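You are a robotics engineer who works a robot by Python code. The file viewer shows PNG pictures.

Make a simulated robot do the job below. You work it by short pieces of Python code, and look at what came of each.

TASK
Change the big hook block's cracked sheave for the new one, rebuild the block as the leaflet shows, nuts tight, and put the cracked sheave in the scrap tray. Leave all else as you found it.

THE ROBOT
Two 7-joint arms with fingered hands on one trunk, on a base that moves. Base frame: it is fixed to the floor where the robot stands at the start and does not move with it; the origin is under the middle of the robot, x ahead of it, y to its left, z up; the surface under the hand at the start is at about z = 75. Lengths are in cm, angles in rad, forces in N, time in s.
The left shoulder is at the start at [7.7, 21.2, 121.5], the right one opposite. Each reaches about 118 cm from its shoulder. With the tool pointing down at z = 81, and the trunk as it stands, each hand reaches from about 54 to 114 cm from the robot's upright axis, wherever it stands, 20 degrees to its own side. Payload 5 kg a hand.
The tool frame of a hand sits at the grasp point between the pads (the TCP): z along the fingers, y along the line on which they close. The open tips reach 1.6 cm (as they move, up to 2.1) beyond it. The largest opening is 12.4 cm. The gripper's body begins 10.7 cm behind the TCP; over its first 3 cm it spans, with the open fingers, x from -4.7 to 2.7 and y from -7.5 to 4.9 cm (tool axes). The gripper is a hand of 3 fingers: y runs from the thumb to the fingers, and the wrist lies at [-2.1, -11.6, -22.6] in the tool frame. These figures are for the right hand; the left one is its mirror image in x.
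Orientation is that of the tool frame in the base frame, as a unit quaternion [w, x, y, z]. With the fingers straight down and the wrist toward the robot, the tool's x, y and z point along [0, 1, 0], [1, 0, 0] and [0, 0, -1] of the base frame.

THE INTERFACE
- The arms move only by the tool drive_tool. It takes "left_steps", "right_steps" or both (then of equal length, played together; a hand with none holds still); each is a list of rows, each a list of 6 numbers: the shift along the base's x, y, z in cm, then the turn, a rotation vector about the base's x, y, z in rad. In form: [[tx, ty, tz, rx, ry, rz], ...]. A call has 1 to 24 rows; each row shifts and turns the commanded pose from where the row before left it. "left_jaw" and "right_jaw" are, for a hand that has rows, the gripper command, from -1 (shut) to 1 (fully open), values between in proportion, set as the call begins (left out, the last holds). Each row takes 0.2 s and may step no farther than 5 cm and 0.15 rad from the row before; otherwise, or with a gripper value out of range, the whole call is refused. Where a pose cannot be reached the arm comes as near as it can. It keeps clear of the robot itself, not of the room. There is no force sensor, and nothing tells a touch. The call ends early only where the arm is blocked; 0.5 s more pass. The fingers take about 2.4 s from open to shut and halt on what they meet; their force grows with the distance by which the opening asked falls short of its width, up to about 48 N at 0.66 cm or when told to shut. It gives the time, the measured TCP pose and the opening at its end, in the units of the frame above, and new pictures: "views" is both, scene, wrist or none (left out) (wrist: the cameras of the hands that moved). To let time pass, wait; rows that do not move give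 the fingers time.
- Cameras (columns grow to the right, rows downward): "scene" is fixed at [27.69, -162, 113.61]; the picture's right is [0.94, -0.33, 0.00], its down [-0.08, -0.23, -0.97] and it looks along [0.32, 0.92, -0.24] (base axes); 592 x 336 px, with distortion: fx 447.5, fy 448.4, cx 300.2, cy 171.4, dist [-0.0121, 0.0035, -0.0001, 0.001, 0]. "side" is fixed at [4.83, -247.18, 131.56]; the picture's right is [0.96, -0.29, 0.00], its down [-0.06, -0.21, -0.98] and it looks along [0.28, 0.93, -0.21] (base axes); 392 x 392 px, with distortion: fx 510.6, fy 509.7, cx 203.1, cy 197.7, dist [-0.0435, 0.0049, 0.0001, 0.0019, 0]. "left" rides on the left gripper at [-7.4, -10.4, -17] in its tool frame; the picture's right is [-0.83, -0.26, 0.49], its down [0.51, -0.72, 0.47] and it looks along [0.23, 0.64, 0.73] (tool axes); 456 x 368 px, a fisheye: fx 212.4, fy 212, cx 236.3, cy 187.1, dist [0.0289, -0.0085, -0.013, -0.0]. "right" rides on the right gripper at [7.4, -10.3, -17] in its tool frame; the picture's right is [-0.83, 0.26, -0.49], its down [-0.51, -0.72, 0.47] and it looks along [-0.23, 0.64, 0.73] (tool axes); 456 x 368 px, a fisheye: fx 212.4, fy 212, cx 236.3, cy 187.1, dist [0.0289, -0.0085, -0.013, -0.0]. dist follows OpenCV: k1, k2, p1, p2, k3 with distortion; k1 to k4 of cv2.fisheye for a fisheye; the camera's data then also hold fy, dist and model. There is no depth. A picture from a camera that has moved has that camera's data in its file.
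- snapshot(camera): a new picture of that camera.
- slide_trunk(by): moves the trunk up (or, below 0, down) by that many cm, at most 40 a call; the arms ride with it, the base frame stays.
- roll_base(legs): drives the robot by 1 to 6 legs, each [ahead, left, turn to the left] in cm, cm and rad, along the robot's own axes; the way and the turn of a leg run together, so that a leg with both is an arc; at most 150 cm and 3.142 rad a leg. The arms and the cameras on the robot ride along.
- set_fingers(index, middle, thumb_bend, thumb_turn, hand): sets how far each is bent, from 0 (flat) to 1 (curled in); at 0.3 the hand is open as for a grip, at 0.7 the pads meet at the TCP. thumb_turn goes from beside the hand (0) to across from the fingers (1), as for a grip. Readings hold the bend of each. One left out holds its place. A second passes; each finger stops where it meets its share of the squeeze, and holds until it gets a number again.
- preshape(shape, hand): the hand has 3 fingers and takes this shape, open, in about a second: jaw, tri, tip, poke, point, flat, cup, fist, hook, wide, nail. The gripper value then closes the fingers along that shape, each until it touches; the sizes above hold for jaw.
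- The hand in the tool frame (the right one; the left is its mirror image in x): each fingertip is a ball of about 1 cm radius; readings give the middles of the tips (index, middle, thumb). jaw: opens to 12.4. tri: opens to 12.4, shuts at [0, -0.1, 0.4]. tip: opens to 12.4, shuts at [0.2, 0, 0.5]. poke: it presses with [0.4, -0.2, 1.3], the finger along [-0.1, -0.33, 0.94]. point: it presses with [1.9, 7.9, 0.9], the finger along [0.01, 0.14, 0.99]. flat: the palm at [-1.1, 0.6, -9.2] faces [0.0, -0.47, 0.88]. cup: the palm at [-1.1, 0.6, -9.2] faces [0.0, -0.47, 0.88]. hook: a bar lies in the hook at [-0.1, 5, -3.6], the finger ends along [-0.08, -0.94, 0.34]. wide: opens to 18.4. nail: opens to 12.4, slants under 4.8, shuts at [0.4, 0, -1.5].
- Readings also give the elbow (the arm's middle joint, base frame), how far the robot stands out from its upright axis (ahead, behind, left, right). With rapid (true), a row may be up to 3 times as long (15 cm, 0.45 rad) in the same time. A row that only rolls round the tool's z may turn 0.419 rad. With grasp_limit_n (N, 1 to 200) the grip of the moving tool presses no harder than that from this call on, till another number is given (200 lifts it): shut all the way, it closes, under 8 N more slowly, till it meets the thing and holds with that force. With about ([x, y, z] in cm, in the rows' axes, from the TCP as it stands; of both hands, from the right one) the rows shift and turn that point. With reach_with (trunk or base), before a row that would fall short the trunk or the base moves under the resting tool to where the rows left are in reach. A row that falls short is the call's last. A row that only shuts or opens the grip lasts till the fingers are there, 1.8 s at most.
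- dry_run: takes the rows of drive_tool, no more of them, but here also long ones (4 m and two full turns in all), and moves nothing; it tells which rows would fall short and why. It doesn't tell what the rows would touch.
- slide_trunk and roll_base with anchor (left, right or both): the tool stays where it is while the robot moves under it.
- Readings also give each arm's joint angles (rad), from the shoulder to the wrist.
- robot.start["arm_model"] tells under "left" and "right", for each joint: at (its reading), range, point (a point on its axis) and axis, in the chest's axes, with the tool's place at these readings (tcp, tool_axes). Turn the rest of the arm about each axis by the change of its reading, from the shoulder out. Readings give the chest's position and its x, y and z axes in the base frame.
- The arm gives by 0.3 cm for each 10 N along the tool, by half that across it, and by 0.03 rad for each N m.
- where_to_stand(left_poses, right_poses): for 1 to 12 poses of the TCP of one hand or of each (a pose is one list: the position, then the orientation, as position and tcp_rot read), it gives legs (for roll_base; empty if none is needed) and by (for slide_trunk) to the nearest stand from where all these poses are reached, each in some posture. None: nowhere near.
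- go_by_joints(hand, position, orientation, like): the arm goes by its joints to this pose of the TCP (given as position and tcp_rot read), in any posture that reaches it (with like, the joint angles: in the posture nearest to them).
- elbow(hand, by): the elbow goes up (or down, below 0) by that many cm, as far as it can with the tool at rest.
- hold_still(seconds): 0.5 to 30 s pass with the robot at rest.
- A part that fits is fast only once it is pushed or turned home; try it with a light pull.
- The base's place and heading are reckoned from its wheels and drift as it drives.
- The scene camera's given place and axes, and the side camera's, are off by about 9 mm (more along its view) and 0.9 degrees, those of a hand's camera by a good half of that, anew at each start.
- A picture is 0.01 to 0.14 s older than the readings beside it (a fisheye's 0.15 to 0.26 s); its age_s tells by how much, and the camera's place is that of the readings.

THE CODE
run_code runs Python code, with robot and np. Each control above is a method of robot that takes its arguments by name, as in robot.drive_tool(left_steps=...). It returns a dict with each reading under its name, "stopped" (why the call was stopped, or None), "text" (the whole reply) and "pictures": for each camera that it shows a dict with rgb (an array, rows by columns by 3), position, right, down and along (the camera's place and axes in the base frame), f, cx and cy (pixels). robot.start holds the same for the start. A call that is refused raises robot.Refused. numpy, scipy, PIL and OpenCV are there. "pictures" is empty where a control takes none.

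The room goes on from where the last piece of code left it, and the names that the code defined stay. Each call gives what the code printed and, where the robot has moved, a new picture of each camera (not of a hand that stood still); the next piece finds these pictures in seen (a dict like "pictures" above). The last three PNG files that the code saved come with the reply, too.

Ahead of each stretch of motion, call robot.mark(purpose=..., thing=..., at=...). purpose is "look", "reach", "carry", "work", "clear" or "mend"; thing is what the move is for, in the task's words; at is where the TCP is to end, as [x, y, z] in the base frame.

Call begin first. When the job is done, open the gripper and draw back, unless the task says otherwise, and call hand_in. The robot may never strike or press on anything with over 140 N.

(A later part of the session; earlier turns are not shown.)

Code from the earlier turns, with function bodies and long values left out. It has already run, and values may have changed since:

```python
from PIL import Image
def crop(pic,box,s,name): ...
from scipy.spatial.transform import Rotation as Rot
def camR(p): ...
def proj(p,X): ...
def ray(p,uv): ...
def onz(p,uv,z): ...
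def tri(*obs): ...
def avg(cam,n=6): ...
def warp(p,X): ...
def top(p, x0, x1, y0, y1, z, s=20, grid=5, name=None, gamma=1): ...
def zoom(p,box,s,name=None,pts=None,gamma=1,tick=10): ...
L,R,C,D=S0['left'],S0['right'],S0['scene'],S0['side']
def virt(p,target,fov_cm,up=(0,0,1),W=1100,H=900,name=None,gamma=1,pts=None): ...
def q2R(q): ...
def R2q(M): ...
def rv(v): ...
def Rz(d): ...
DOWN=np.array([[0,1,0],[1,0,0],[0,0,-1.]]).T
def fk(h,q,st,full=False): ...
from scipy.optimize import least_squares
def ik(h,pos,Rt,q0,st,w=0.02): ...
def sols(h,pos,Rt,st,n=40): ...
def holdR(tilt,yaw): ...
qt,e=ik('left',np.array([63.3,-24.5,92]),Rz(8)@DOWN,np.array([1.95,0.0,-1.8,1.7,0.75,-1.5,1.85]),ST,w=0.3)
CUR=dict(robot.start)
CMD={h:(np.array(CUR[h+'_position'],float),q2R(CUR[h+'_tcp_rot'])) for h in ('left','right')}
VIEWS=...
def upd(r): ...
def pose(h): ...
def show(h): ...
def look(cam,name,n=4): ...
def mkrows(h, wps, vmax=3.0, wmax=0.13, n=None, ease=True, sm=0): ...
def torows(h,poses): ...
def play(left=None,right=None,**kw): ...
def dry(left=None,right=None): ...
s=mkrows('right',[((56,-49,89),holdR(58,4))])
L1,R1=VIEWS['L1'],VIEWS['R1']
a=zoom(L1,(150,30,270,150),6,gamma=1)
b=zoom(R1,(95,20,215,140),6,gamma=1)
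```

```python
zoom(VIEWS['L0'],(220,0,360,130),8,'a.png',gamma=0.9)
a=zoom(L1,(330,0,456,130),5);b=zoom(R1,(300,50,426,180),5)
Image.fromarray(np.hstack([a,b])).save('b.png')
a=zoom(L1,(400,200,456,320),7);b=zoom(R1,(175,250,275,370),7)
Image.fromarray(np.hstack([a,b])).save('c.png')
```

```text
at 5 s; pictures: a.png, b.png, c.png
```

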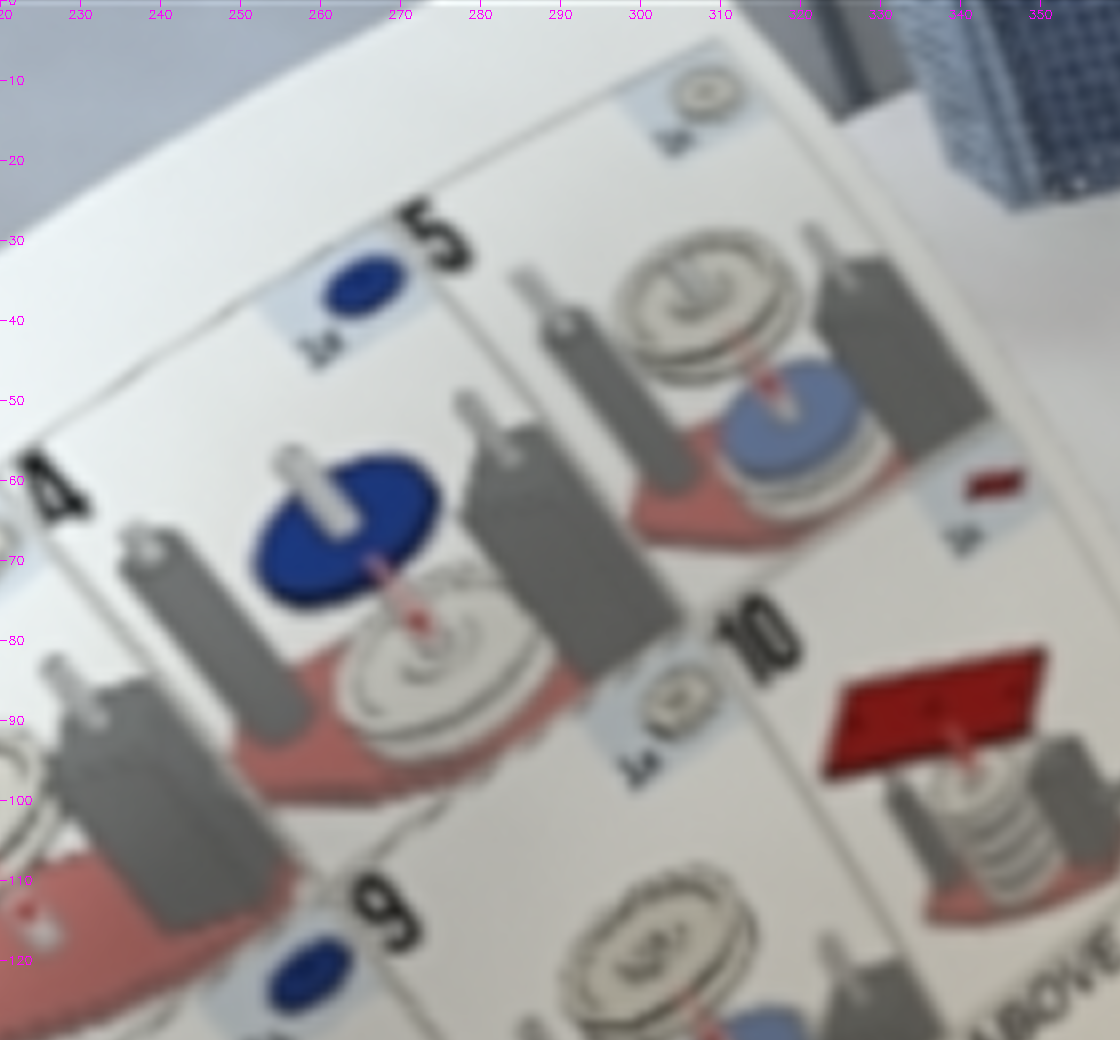

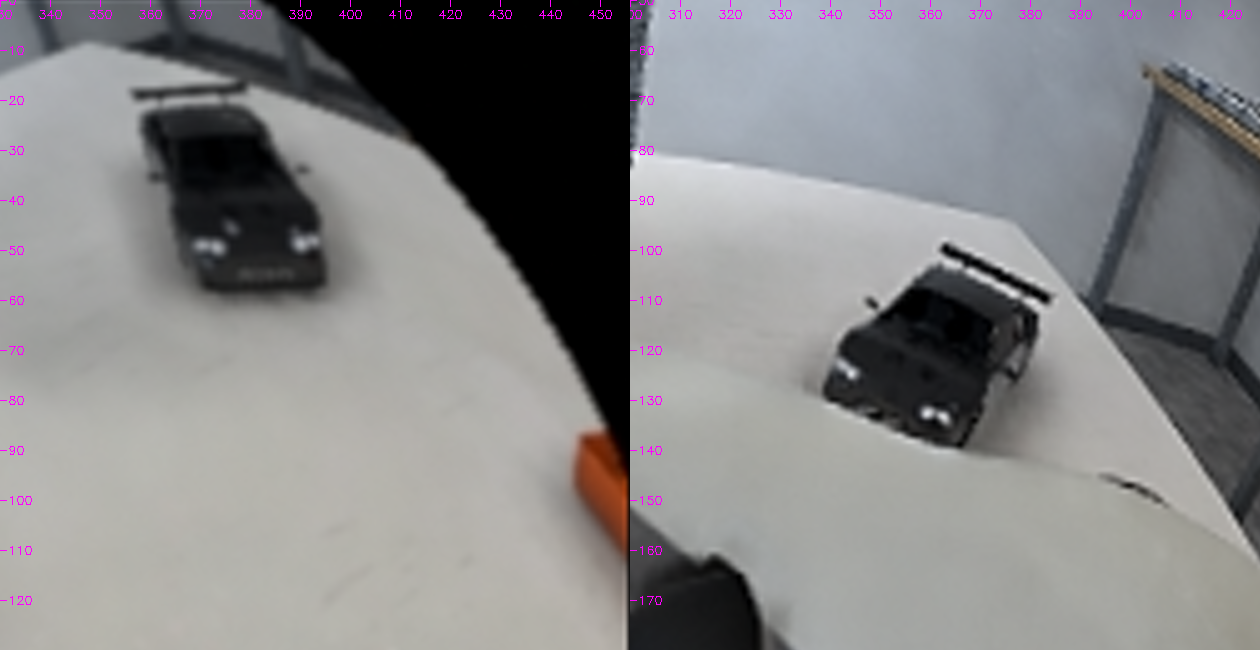

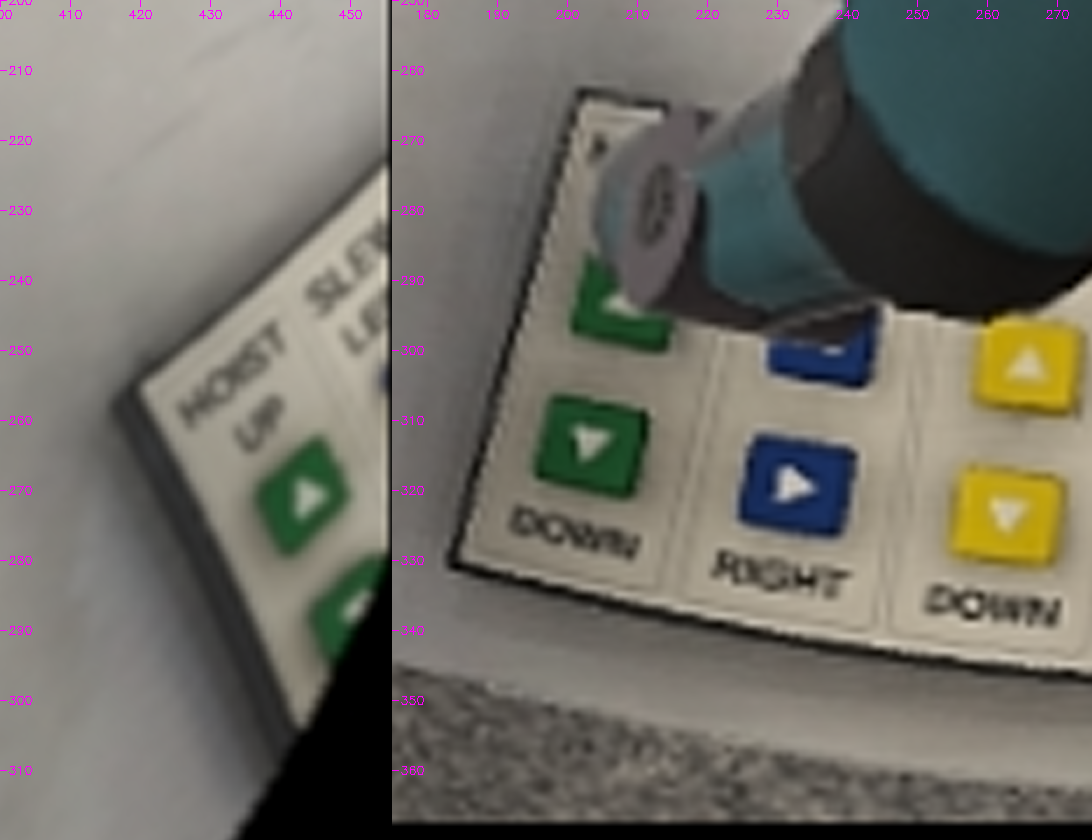

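```python
def blob(p,uv,r=3,sign=1,ch=None):
    im=np.asarray(p['rgb']).astype(float);g=im.mean(2) if ch is None else im@np.array(ch,float)
    g=g*sign;u,v=uv
    for it in range(5):
        x0,y0=int(round(u)),int(round(v));n=int(np.ceil(r))+1
        xs,ys=np.meshgrid(np.arange(x0-n,x0+n+1),np.arange(y0-n,y0+n+1));w=g[ys,xs];m=np.hypot(xs-u,ys-v)<=r
        lo=np.percentile(w[m],30);hi=w[m].max();ww=np.clip(w-(lo+0.3*(hi-lo)),0,None)*m
        u,v=(ww*xs).sum()/ww.sum(),(ww*ys).sum()/ww.sum()
    return (round(u,2),round(v,2))
VIEWS['C0']=C;VIEWS['D0']=D
R0,L0=VIEWS['R0'],VIEWS['L0']
OBS={
'L0':dict(studL=(426.2,223.0),cap=(447,197.5),pNL=(429.5,253.5),pFL=(400.6,218.5),pFR=(452,158),bNL=(411.7,255.7),bFL=(399,239.8),
  lnL=(341,166.5),ldot=(353.1,156.2),lnR=(365.8,144.5),rTL=(332.4,161),rBL=(341.6,178),rBR=(373,151.2),rTR=(365,134),lBR=(397,146.8),b4=(265.5,35.8),r10=(344.3,60.5),s5=(308,11.7)),
'R0':dict(studL=(98.4,63.8),studR=(140,80.5),cap=(117.5,71.5),pNL=(83.2,75.8),pNR=(137,97.5),pFR=(151.2,82.3),bNL=(85.5,97),bNR=(135.3,119),
  lnL=(126.8,51.5),ldot=(135.7,54.8),lnR=(145.5,58.9),rBL=(121.8,56.5),rBR=(145.2,65.8),rTR=(151,54),lBR=(159,84.3),
  gu=blob(R0,(173,194),3.5,1,[1,0,1]),gd=blob(R0,(166,211),3.5,1,[1,0,1]),bd=blob(R0,(190,219),3.5,1,[1,1,0]),yu=blob(R0,(217,212),3.5,1,[0,0,1]),yd=blob(R0,(213,228),3.5,1,[0,0,1])),
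'L1':dict(studL=(244,255.5),studR=(307,222.2),cap=(274.5,241.3),pFL=(236.3,244.8),pFR=(308.6,204),pNR=(329,239),bNR=(331,242.5),
  lnL=(224.6,192.8),ldot=(236,185.7),lnR=(248.8,177.8),rBL=(226,201.2),rBR=(257,182.5),rTR=(247.7,168.4),lBR=(287.7,179.5),
  new=(121.8,339),lTR=(195,43.7),b4=(162.8,95),r10=(228.2,107.7),s5=(199,67.2),h1=(371.8,49.2),h2=(391.2,48.2),gu=blob(L1,(444,271),4,1,[1,0,1]),cFL=(419.5,254.5)),
'R1':dict(studL=(106.7,168.8),studR=(147.7,173.3),cap=(125.8,171.5),pNL=(97.7,185),pNR=(151.8,194.3),pFR=(164.3,169.5),bNL=(114,200),bNR=(164.5,211),
  lnL=(141.8,138.5),ldot=(150.7,138.8),lnR=(161,139),rTL=(139,132),rBL=(139.5,144.8),rBR=(164.3,146),rTR=(164.3,132),lBR=(185,160),
  new=(21,190.2),lTR=(191.2,32.3),b4=(151.5,52),r10=(178.7,84.5),s5=(182,48.7),h1=(343.3,124),h2=(361,133),cFL=(202,263.7),
  gd=blob(R1,(203,313),4.5,1,[1,0,1]),bd=blob(R1,(232,319),4.5,1,[1,1,0]),yu=blob(R1,(265.5,302),4.5,1,[0,0,1]),yd=blob(R1,(263,323.5),4.5,1,[0,0,1])),
'C0':dict(studL=(263.7,146.3),studR=(276.3,150.5),cap=(269,148.7),pNL=(254,151),pNR=(270.5,157.7),pFR=(285.7,156.3),lBR=(312.5,172),lTR=(351.3,89.3),b4=(330.8,97.5),r10=(331.7,123.4),ldot=(304.8,153.3),new=(209.7,146)),
'D0':dict(lTR=(250.5,149.5),lBR=(222.7,208),b4=(236.5,154.8),cap=(191,191),pNL=(182,193),pFR=(202.3,196.2),r10=(236,173.8)),
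}
def corr(p,c,dv=None):
    # c: 6-vector in camera frame (shift cm, rotvec); dv: per-view in base frame
    M=camR(p).T;o=np.asarray(p['position'])+M@c[:3];M=M@rv(c[3:])
    if dv is not None:
        Q=rv(dv[3:]);o=p['tp']+Q@(o-p['tp'])+dv[:3];M=Q@M
    q=dict(p);q.update(position=o,right=M[:,0],down=M[:,1],along=M[:,2]);return q
def camof(n): return {'L':'left','R':'right','C':'scene','D':'side'}[n[0]]
CAL={c:np.zeros(6) for c in('left','right','scene','side')};PT={};DV={}
def BA(extra=None,verbose=True):
    names=sorted({k for o in OBS.values() for k in o if sum(k in o2 for o2 in OBS.values())>1})
    hv=[n for n in OBS if n[0] in 'LR'];cams=list(CAL)
    for k in names:
        if k not in PT: PT[k]=tri(*[(corr(VIEWS[n],CAL[camof(n)]),o[k]) for n,o in OBS.items() if k in o])[0]
    x0=np.r_[np.concatenate([CAL[c] for c in cams]),np.zeros(6*len(hv)),np.concatenate([PT[k] for k in names])]
    def un(x):
        cal={c:x[6*i:6*i+6] for i,c in enumerate(cams)};dv={n:x[24+6*i:30+6*i] for i,n in enumerate(hv)}
        b=24+6*len(hv);return cal,dv,{k:x[b+3*i:b+3*i+3] for i,k in enumerate(names)}
    def f(x,rep=False):
        cal,dv,pt=un(x);res=[]
        for n,o in OBS.items():
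            ks=[k for k in o if k in pt];p=corr(VIEWS[n],cal[camof(n)],dv.get(n))
            e=proj(p,np.array([pt[k] for k in ks]))-np.array([o[k] for k in ks]);res.append(e.ravel()/0.35)
            if rep: print(n,'rms %.2f'%np.sqrt((e**2).mean()),{k:ee.round(1).tolist() for k,ee in zip(ks,e) if abs(ee).max()>0.8})
        for c in cams:
            s=1 if c in('left','right') else 1.8
            res.append(cal[c]/(s*np.array([.35]*3+[.007]*3)))
        for n in hv: res.append(dv[n]/np.array([.03]*3+[.0015]*3))
        if extra: res.append(np.asarray(extra(pt)))
        return np.concatenate(res)
    s=least_squares(f,x0,loss='soft_l1',f_scale=2.0,x_scale='jac')
    cal,dv,pt=un(s.x);CAL.update(cal);PT.update(pt);DV.update(dv)
    if verbose:
        f(s.x,True);cov=np.linalg.inv(s.jac.T@s.jac);sd=np.sqrt(np.diag(cov))
        for i,c in enumerate(cams): print(c,cal[c].round(4),'sd',sd[6*i:6*i+6].round(4))
        b=24+6*len(hv)
        for i,k in enumerate(names): print(k,pt[k].round(2),sd[b+3*i:b+3*i+3].round(2))
def ex(pt):
    z=[pt[k][2] for k in('pNL','pNR','pFL','pFR')]
    return [(a-np.mean(z))/0.03 for a in z]+[(pt['studL'][2]-pt['studR'][2])/0.05,(pt['bNL'][2]-pt['bNR'][2])/0.1,(pt['gu'][2]-pt['yd'][2])/0.03,(pt['gd'][2]-pt['yu'][2])/0.03,(pt['gd'][2]-pt['yd'][2])/0.03]
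BA(ex)
def V(n): return corr(VIEWS[n],CAL[camof(n)],DV.get(n))
```

```text
L0 rms 0.24 {}
R0 rms 0.25 {}
L1 rms 0.20 {'lBR': [0.8, -0.1]}
R1 rms 0.22 {}
C0 rms 0.40 {'pNR': [-1.3, 0.6]}
D0 rms 0.49 {'pNL': [-1.1, -0.3], 'pFR': [0.9, 0.3]}
left [ 3.600e-03  1.252e-01  1.674e-01 -1.270e-02 -8.000e-04  1.000e-04] sd [0.1787 0.2285 0.1734 0.0036 0.0029 0.0026]
right [ 7.744e-01  2.050e-01  6.148e-01 -5.000e-04  3.700e-03  1.180e-02] sd [0.1879 0.2181 0.1752 0.0033 0.0032 0.0028]
scene [-7.255e-01  5.589e-01 -2.615e-01 -1.770e-02 -2.000e-04  1.600e-03] sd [0.5114 0.5445 0.4283 0.0039 0.0036 0.0042]
side [ 0.0677  0.1088  0.2237 -0.0033 -0.012   0.0031] sd [0.6162 0.6114 0.5933 0.0027 0.0028 0.0056]
b4 [ 88.37 -17.61  98.1 ] [0.25 0.17 0.17]
bNL [ 61.25 -20.1   75.83] [0.27 0.19 0.17]
bNR [ 62.88 -32.52  75.82] [0.26 0.18 0.17]
bd [ 49.06 -50.85  78.03] [0.27 0.18 0.21]
cFL [ 55.32 -44.05  77.54] [0.26 0.18 0.19]
cap [ 63.72 -25.77  83.36] [0.25 0.18 0.15]
gd [ 48.56 -47.07  78.07] [0.26 0.18 0.15]
gu [ 51.34 -46.67  78.07] [0.26 0.17 0.15]
h1 [102.05 -65.42  78.3 ] [0.47 0.26 0.31]
h2 [ 99.2  -70.42  78.43] [0.46 0.28 0.31]
lBR [ 77.25 -29.36  75.56] [0.26 0.18 0.18]
lTR [ 91.68 -27.06 101.55] [0.28 0.18 0.18]
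ldot [ 77.86 -20.21  79.74] [0.25 0.18 0.18]
lnL [ 77.43 -17.62  79.76] [0.26 0.18 0.19]
lnR [ 78.29 -23.08  79.8 ] [0.25 0.18 0.18]
new [50.88 20.11 76.29] [0.32 0.63 0.35]
pFL [ 65.62 -19.44  81.91] [0.26 0.18 0.15]
pFR [ 67.52 -31.62  81.95] [0.25 0.17 0.15]
pNL [ 60.02 -20.29  81.9 ] [0.26 0.18 0.15]
pNR [ 61.81 -32.53  81.91] [0.25 0.17 0.15]
r10 [ 85.2  -26.11  90.59] [0.24 0.17 0.17]
rBL [ 76.52 -16.95  78.33] [0.26 0.18 0.19]
rBR [ 77.57 -23.97  78.33] [0.26 0.18 0.18]
rTL [ 78.12 -16.71  81.21] [0.26 0.18 0.2 ]
rTR [ 79.24 -23.72  81.15] [0.25 0.17 0.18]
s5 [ 89.66 -25.45  98.05] [0.25 0.17 0.17]
studL [ 63.07 -21.2   83.52] [0.25 0.18 0.15]
studR [ 64.47 -30.67  83.54] [0.25 0.17 0.15]
yd [ 49.69 -54.72  78.07] [0.26 0.18 0.15]
yu [ 52.51 -54.3   78.06] [0.26 0.18 0.15]
at 5 s; pictures: none, as the robot has not moved
```

```python
BC=(PT['studL']+PT['studR'])/2;ea=PT['studR']-PT['studL'];ea[2]=0;ea/=np.linalg.norm(ea);eb=np.array([-ea[1],ea[0],0]);YAW=np.degrees(np.arctan2(eb[1],eb[0]))
def B(a,b,z): return np.array([BC[0],BC[1],0])+a*ea+b*eb+np.array([0,0,z])
def toB(X): d=np.asarray(X)-BC;return np.array([d@ea,d@eb,X[2]]).round(2)
print(BC,YAW)
for k in('pNL','pNR','pFL','pFR','bNL','bNR','cap','studL','studR'):print(k,toB(PT[k]))
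r0,r1,l1,l0=V('R0'),V('R1'),V('L1'),V('L0')
print('hook tip',toB(tri((l1,(352.2,223)),(r1,(180,203.2)),(r0,(156.2,116)))[0]))
print('hook bend',toB(tri((l1,(333.5,222.5)),(r1,(172.5,194)),(r0,(149.5,107)))[0]))
for n,uv in dict(far=(346.5,200.3),end=(360.3,214)).items(): print(n,toB(onz(l1,uv,78.7)))
print('crosshead bottom corners R1',[toB(onz(r1,uv,75.8)) for uv in[(152,204.5),(163,207.5),(169,196)]])
print('crosshead bottom corners R0',[toB(onz(r0,uv,75.8)) for uv in[(124.5,111),(136,115.7),(141.5,108.5)]])
def circ(c,r,n=60):
    t=np.linspace(0,2*np.pi,n,endpoint=False);return np.asarray(c,float)+r*np.stack([np.cos(t),np.sin(t),0*t],1)
def seg(a,b,n=15): return np.linspace(a,b,n)
pts=np.vstack([circ(B(0,0,z),2.3) for z in(75.9,76.9)]+[circ(B(s*4.8,0,83.2),1.25,30) for s in(1,-1)]+[circ(B(0,0,83.36),0.7,20)]+[seg(B(a,b,75.8),B(a,b,81.5)) for a,b in[(3.6,-1.3),(6.1,-1.3),(6.1,1.3)]])
zoom(r0,(70,50,180,130),11,'a.png',gamma=0.6,pts=pts)
zoom(r1,(90,155,200,220),11,'b.png',gamma=0.6,pts=pts)
zoom(l1,(225,195,345,285),10,'c.png',gamma=0.6,pts=pts)
```

```text
[ 63.76668644 -25.93468322  83.53231352] 8.407752599051348
pNL [-6.14 -2.88 81.9 ]
pNR [ 6.24 -2.9  81.91]
pFL [-6.15  2.79 81.91]
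pFR [ 6.17  2.88 81.95]
bNL [-6.14 -1.64 75.83]
bNR [ 6.39 -1.84 75.82]
cap [-1.700e-01 -2.000e-02  8.336e+01]
studL [-4.78 -0.   83.52]
studR [ 4.78  0.   83.54]
hook tip [10.31 -1.73 78.8 ]
hook bend [ 8.100e+00 -4.000e-02  7.869e+01]
far [11.49  1.8  78.7 ]
end [12.07 -1.19 78.7 ]
crosshead bottom corners R1 [array([ 3.25, -0.96, 75.8 ]), array([ 5.83, -1.22, 75.8 ]), array([ 5.95,  1.68, 75.8 ])]
crosshead bottom corners R0 [array([ 3.36, -0.9 , 75.8 ]), array([ 6.02, -0.8 , 75.8 ]), array([ 5.99,  1.83, 75.8 ])]
at 5 s; pictures: a.png, b.png, c.png
```

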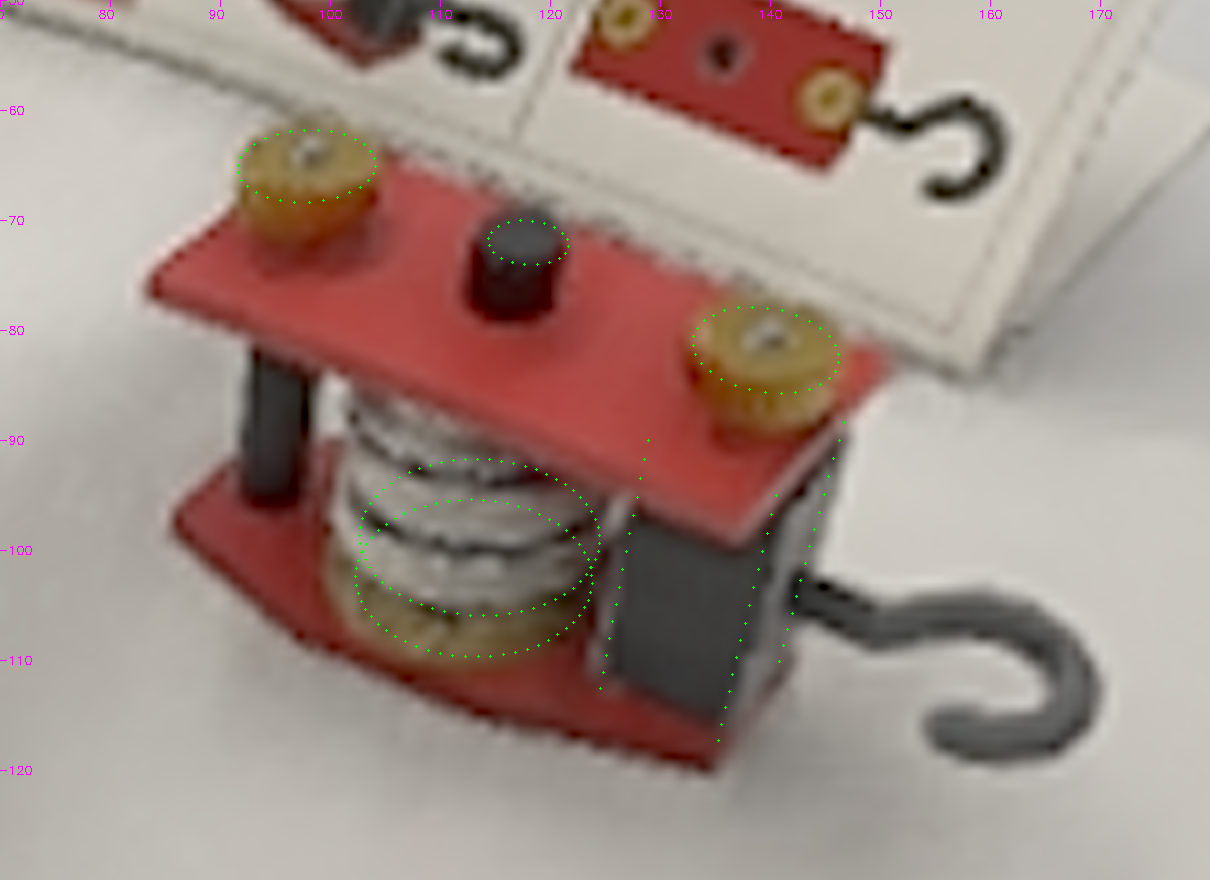

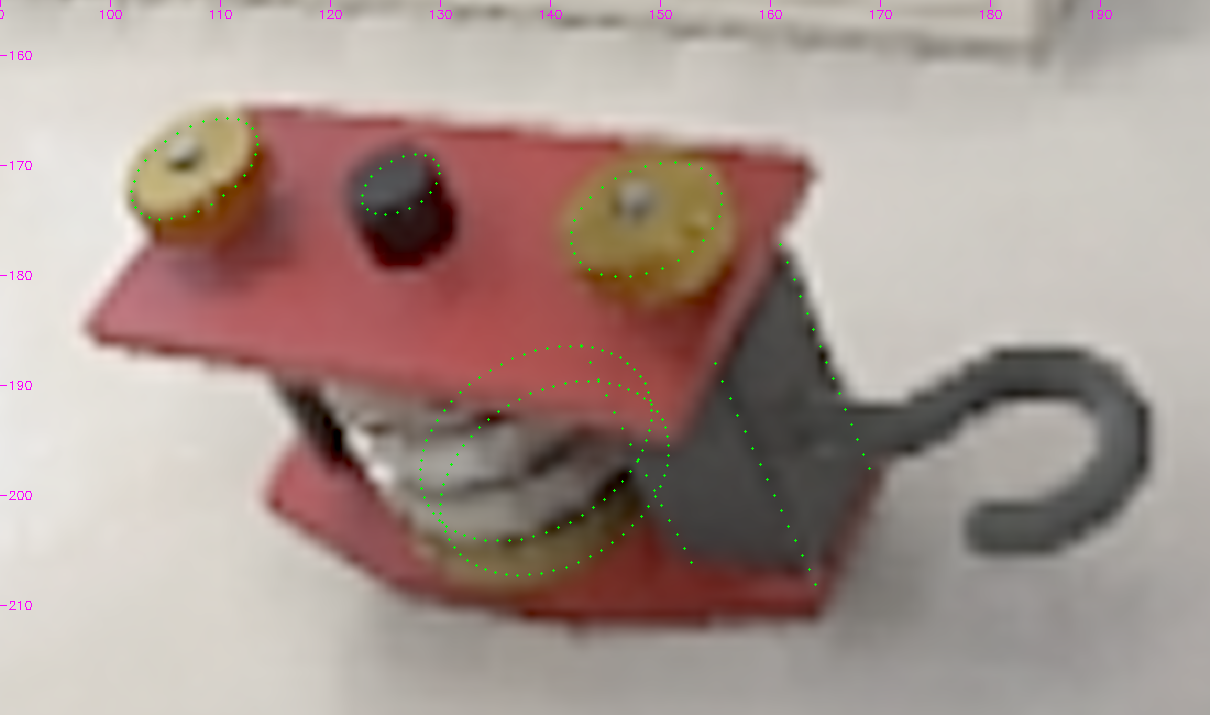

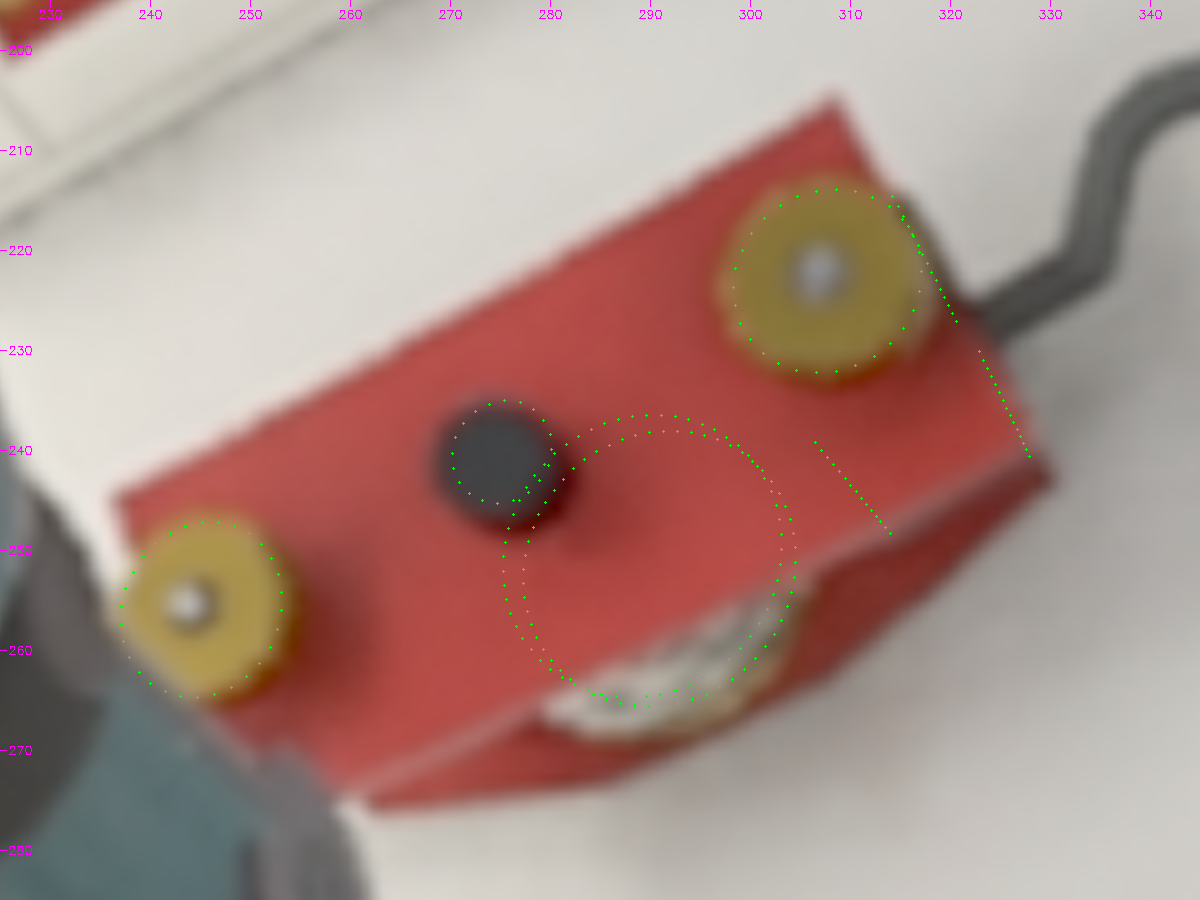

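```python
p,Rr,jp,ax=fk('right',CUR['right_joint angles'],CUR,True)
print(p,jp.round(1))
tp,tR=pose('right')
pts=np.vstack([jp,[tp+tR@np.array(t) for t in CUR['right_fingertips']],[tp+tR@np.array([-2.1,-11.6,-22.6])]])
zoom(V('C1'),(150,20,320,190),6,'a.png',pts=pts,gamma=0.7)
HOLD=(B(5.05,0,78.7),holdR(27,YAW))
PRE=(HOLD[0]-HOLD[1][:,2]*8.5,HOLD[1])
print(HOLD[0],PRE[0],HOLD[0]+HOLD[1]@[-2.1,-11.6,-22.6])
q,e=ik('right',*HOLD,np.array(CUR['right_joint angles']),CUR,w=0.2);print(q.round(2),fk('right',q,CUR,True)[2].round(1))
dry(right=[PRE,HOLD])
```

```text
[ 56.02992272 -49.10068014  88.99419879] [[  7.7 -12.8 121.5]
 [  7.7 -21.2 121.5]
 [ 10.  -33.6 128.3]
 [ 17.8 -63.5 141.7]
 [ 27.6 -65.7 131.1]
 [ 45.4 -63.6 107. ]
 [ 48.6 -61.1 103.3]]
[ 64.50508171 -30.93040864  78.7       ] [ 65.61246339 -38.42256775  82.55891925] [ 56.11348476 -53.48998706  87.08907159]
[-0.77  2.21  0.21  1.65  1.06  0.84  1.59] [[  7.7 -12.8 121.5]
 [  7.7 -21.2 121.5]
 [ 15.9 -32.7 123.9]
 [ 36.7 -59.  126.5]
 [ 44.4 -59.2 114.1]
 [ 56.1 -53.5  87. ]
 [ 58.8 -49.1  85. ]]
every row is in reach
right fingertips at the last pose, as now bent (base frame): [[69.2, -29.4, 79.2], [69.4, -30.5, 77.0], [59.6, -31.3, 78.5]]
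at 5 s; pictures: scene, side, a.png
```

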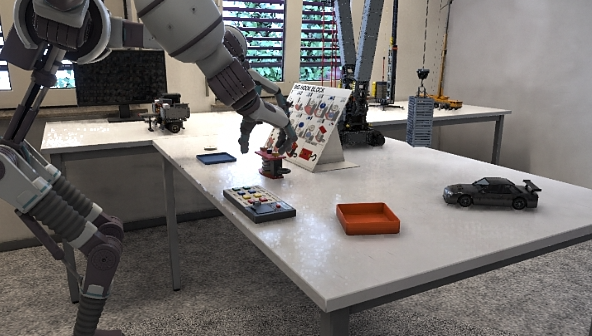

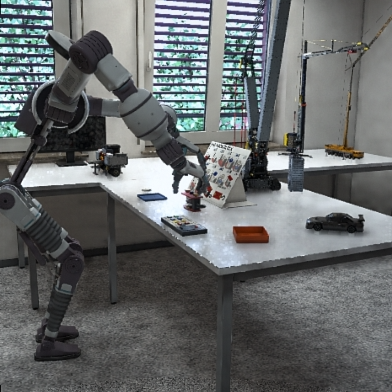

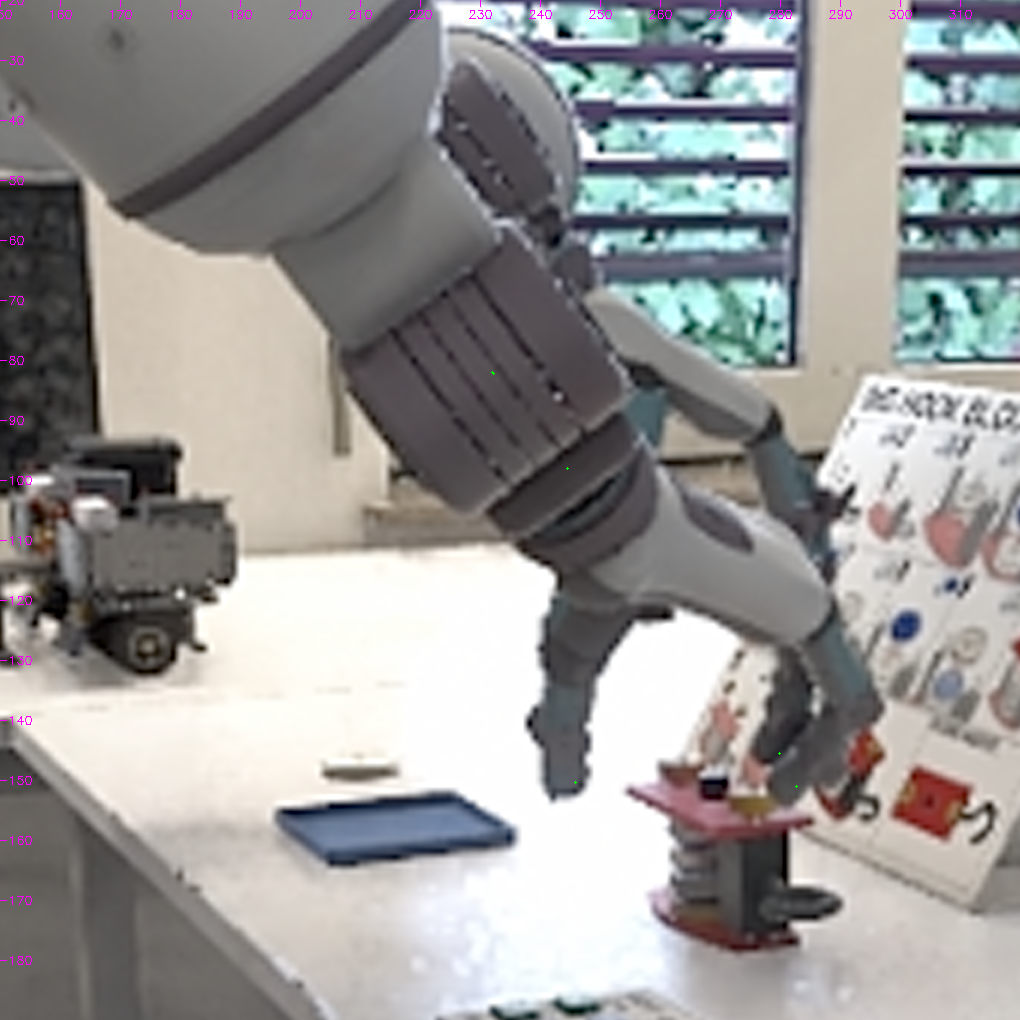

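```python
robot.mark(purpose='reach',thing='big hook block (to steady it)',at=HOLD[0].round(1).tolist())
PRE=(HOLD[0]-HOLD[1][:,2]*6.0,HOLD[1])
s=mkrows('right',[(HOLD[0]-HOLD[1][:,2]*11+[0,0,0.5],holdR(31,YAW)),PRE],sm=1)
play(right=s);show('right')
look('right','R2');look('left','L1b');look('scene','C2')
zoom(V('R2'),(120,150,260,290),8,'a.png',gamma=0.7)
zoom(V('L1b'),(270,140,440,320),6,'b.png',gamma=0.7)
```

```text
right t 7.1 pos [ 65.16 -36.14  81.33] err [-0.13  0.08 -0.09] rot err [ 0.001 -0.002  0.005] w 7.77 tips [[0.73, 4.76, 0.57], [-1.54, 4.8, 0.51], [-0.03, -5.0, 0.46]] bend [0.45, 0.45, 0.45, 0.99] elbow [31.2, -62.45, 125.69] q [-0.744, 2.072, 0.302, 1.59, 0.778, 0.813, 1.819]
at 7 s; pictures: scene, right, side, a.png, b.png
```

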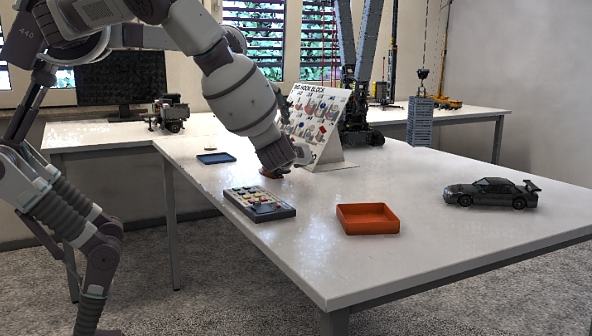

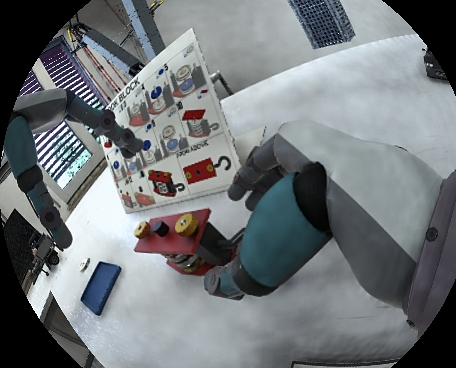

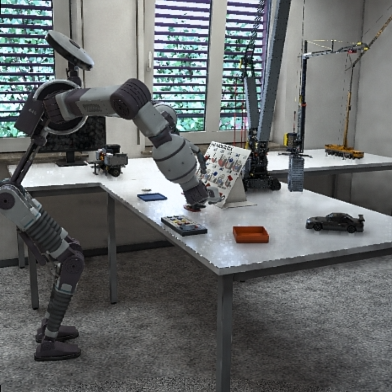

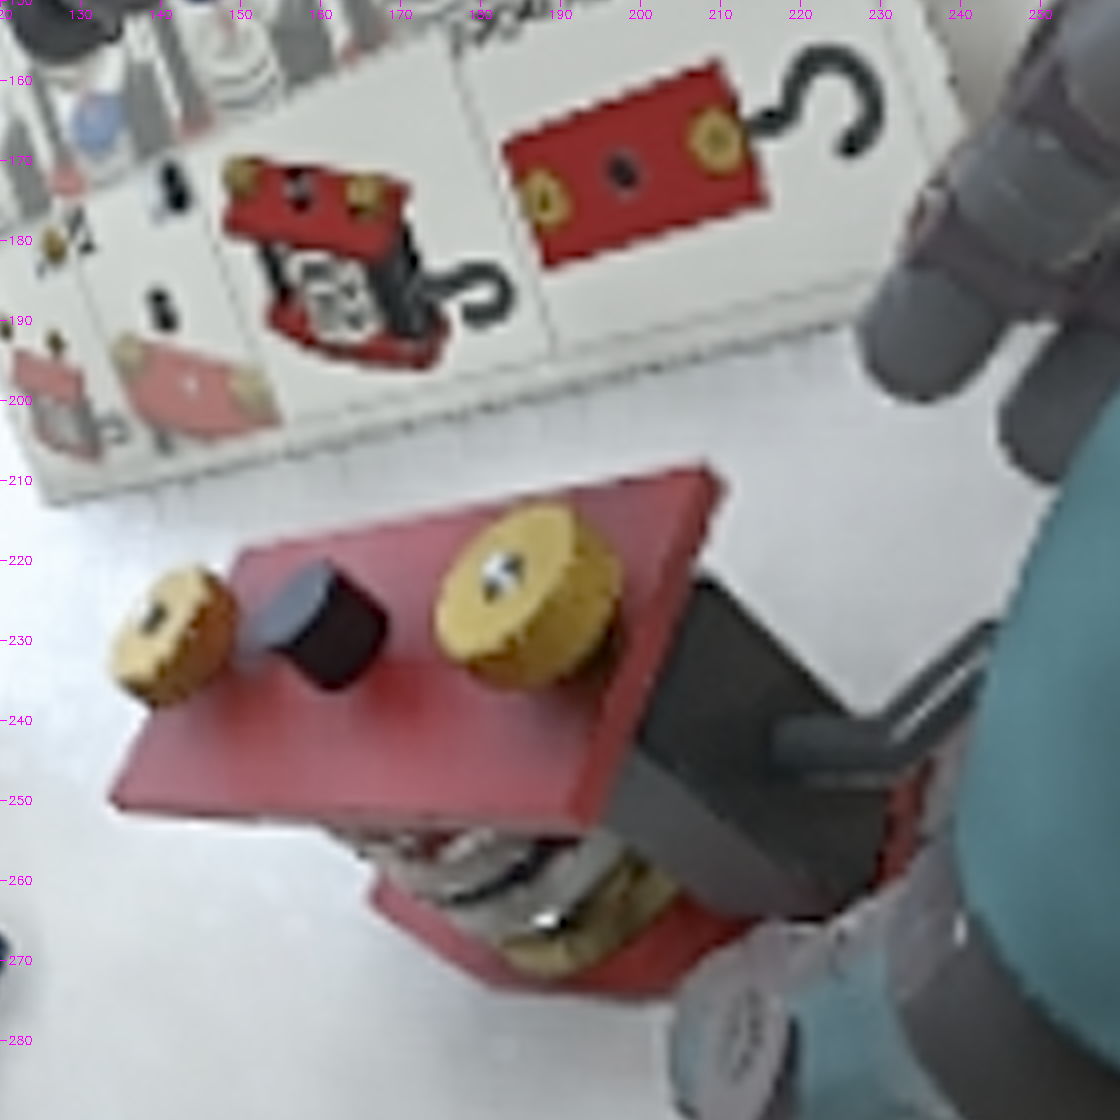

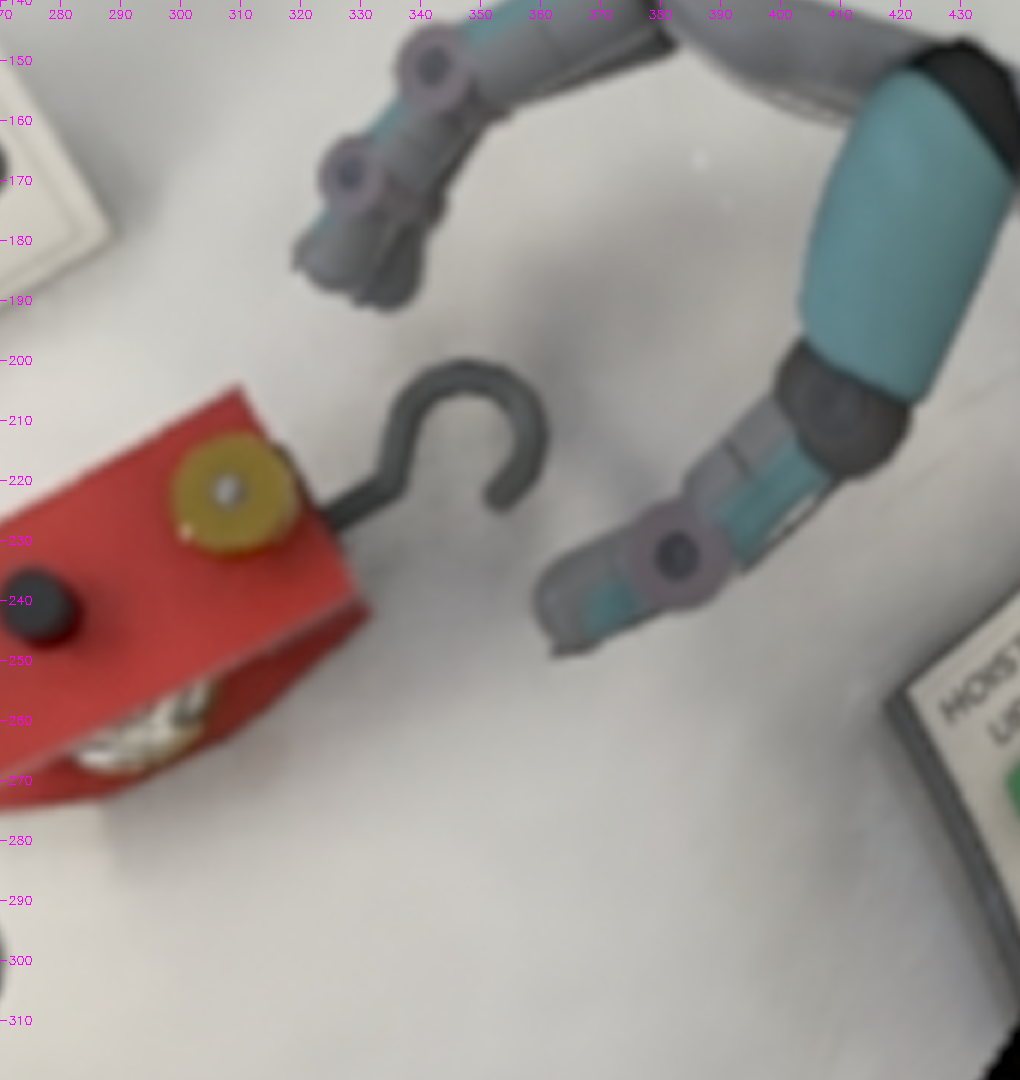

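```python
print(VIEWS['L1']['tp'],VIEWS['L1b']['tp'],Rot.from_matrix(VIEWS['L1b']['tR']@VIEWS['L1']['tR'].T).as_rotvec(),CUR['chest position'],CUR['robot x, y, heading'])
OBS['R2']=dict(studL=(139,227),studR=(182.3,221.7),cap=(156.7,226),pNL=(133.5,249.5),pNR=(190.7,252),pFR=(208,207.5),pFL=(150,218.5),bNL=(166,262.5),
  lnL=(188,174.7),ldot=(197.8,171.6),lnR=(209.6,167.5),rTL=(182.5,167.8),rBL=(188.3,184),rBR=(216,175.3),rTR=(210,157.2))
r2=V('R2')
for k,rr,sg,ch in[('b4',3,-1,[1,0,0]),('r10',3,-1,[0,1,0]),('new',1.5,-1,None)]:
    uv=proj(r2,PT[k]);print(k,uv.round(1),blob(r2,uv,rr,sg,ch))
    if k!='new':OBS['R2'][k]=blob(r2,uv,rr,sg,ch)
BA(ex)
def tipsW(n): v=VIEWS[n];return np.array([v['tp']+v['tR']@np.array(t) for t in v['tips']])
def ballpts(p,cs,r=1.0,n=24):
    out=[]
    for c in np.reshape(cs,(-1,3)):
        a=c-p['position'];a/=np.linalg.norm(a);u=np.cross(a,[0,0,1.]);u/=np.linalg.norm(u);w=np.cross(a,u)
        t=np.linspace(0,2*np.pi,n,endpoint=False);out+=list(c+r*(np.outer(np.cos(t),u)+np.outer(np.sin(t),w)))+[c]
    return np.array(out)
l=V('L1b');r2=V('R2')
a=zoom(l,(305,160,395,260),8,gamma=0.7,pts=ballpts(l,tipsW('R2')))
b=zoom(r2,(190,170,270,310),5.715,gamma=0.7,pts=ballpts(r2,tipsW('R2')))[:800]
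Image.fromarray(np.hstack([a,b])).save('a.png')
a=zoom(r2,(30,120,160,260),6,gamma=0.7,pts=ballpts(r2,tipsW('L1b')))
b=zoom(l,(180,150,290,325),4.8,gamma=0.7,pts=ballpts(l,tipsW('L1b')))
Image.fromarray(np.hstack([a,b])).save('b.png')
```

```text
[ 63.27 -24.51  92.  ] [ 63.26 -24.51  92.  ] [ 2.82097411e-03  1.97928020e-04 -3.99854586e-06] [5.99, 0.01, 122.44] [0.13, 0.43, -0.001]
b4 [161.2  71.5] (np.float64(160.64), np.float64(71.35))
r10 [203.8  90.8] (np.float64(203.88), np.float64(90.97))
new [ 84. 263.] (np.float64(83.0), np.float64(262.8))
L0 rms 0.28 {'cap': [0.9, 0.0], 'lnR': [0.1, 0.8]}
R0 rms 0.25 {}
L1 rms 0.20 {'lBR': [0.8, -0.1]}
R1 rms 0.24 {}
C0 rms 0.40 {'studR': [-0.5, 0.9], 'pNR': [-1.3, 0.5]}
D0 rms 0.48 {'pNL': [-1.0, -0.3], 'pFR': [0.9, 0.3]}
R2 rms 0.16 {}
left [-0.032   0.175   0.1765 -0.0112 -0.0011 -0.0005] sd [0.1424 0.2031 0.154  0.003  0.0027 0.0025]
right [ 6.788e-01  1.705e-01  5.787e-01 -5.000e-04  5.800e-03  1.150e-02] sd [0.1267 0.2108 0.1579 0.0026 0.0027 0.0024]
scene [-7.778e-01  5.143e-01 -2.274e-01 -1.770e-02  2.000e-04  4.000e-04] sd [0.505  0.5372 0.4181 0.0037 0.0034 0.0037]
side [ 0.0744  0.1079  0.2198 -0.0031 -0.0121  0.0026] sd [0.6164 0.6111 0.5904 0.0026 0.0028 0.0053]
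b4 [ 88.35 -17.57  98.15] [0.24 0.11 0.12]
bNL [ 61.29 -20.05  75.84] [0.25 0.12 0.13]
bNR [ 62.9  -32.49  75.83] [0.25 0.12 0.14]
bd [ 49.05 -50.81  78.05] [0.25 0.13 0.2 ]
cFL [ 55.34 -44.01  77.55] [0.25 0.12 0.18]
cap [ 63.7  -25.73  83.39] [0.24 0.12 0.11]
gd [ 48.56 -47.02  78.08] [0.25 0.13 0.14]
gu [ 51.35 -46.62  78.09] [0.25 0.12 0.14]
h1 [102.13 -65.44  78.34] [0.46 0.23 0.29]
h2 [ 99.28 -70.45  78.47] [0.45 0.26 0.29]
lBR [ 77.27 -29.33  75.58] [0.25 0.13 0.14]
lTR [ 91.68 -27.01 101.59] [0.28 0.13 0.13]
ldot [ 77.88 -20.17  79.75] [0.24 0.12 0.13]
lnL [ 77.46 -17.58  79.78] [0.24 0.12 0.13]
lnR [ 78.31 -23.05  79.79] [0.24 0.12 0.13]
new [50.92 20.13 76.26] [0.3  0.6  0.33]
pFL [ 65.64 -19.39  81.94] [0.24 0.12 0.11]
pFR [ 67.53 -31.57  81.98] [0.24 0.11 0.11]
pNL [ 60.05 -20.23  81.93] [0.25 0.12 0.11]
pNR [ 61.83 -32.5   81.93] [0.24 0.11 0.11]
r10 [ 85.22 -26.08  90.61] [0.24 0.11 0.12]
rBL [ 76.54 -16.92  78.33] [0.24 0.12 0.13]
rBR [ 77.59 -23.93  78.35] [0.24 0.12 0.13]
rTL [ 78.15 -16.68  81.2 ] [0.24 0.12 0.13]
rTR [ 79.27 -23.69  81.16] [0.24 0.11 0.12]
s5 [ 89.66 -25.41  98.08] [0.24 0.11 0.13]
studL [ 63.09 -21.16  83.49] [0.24 0.12 0.11]
studR [ 64.5  -30.62  83.49] [0.24 0.11 0.11]
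yd [ 49.69 -54.67  78.08] [0.25 0.14 0.14]
yu [ 52.51 -54.26  78.08] [0.25 0.14 0.14]
at 7 s; pictures: a.png, b.png
```

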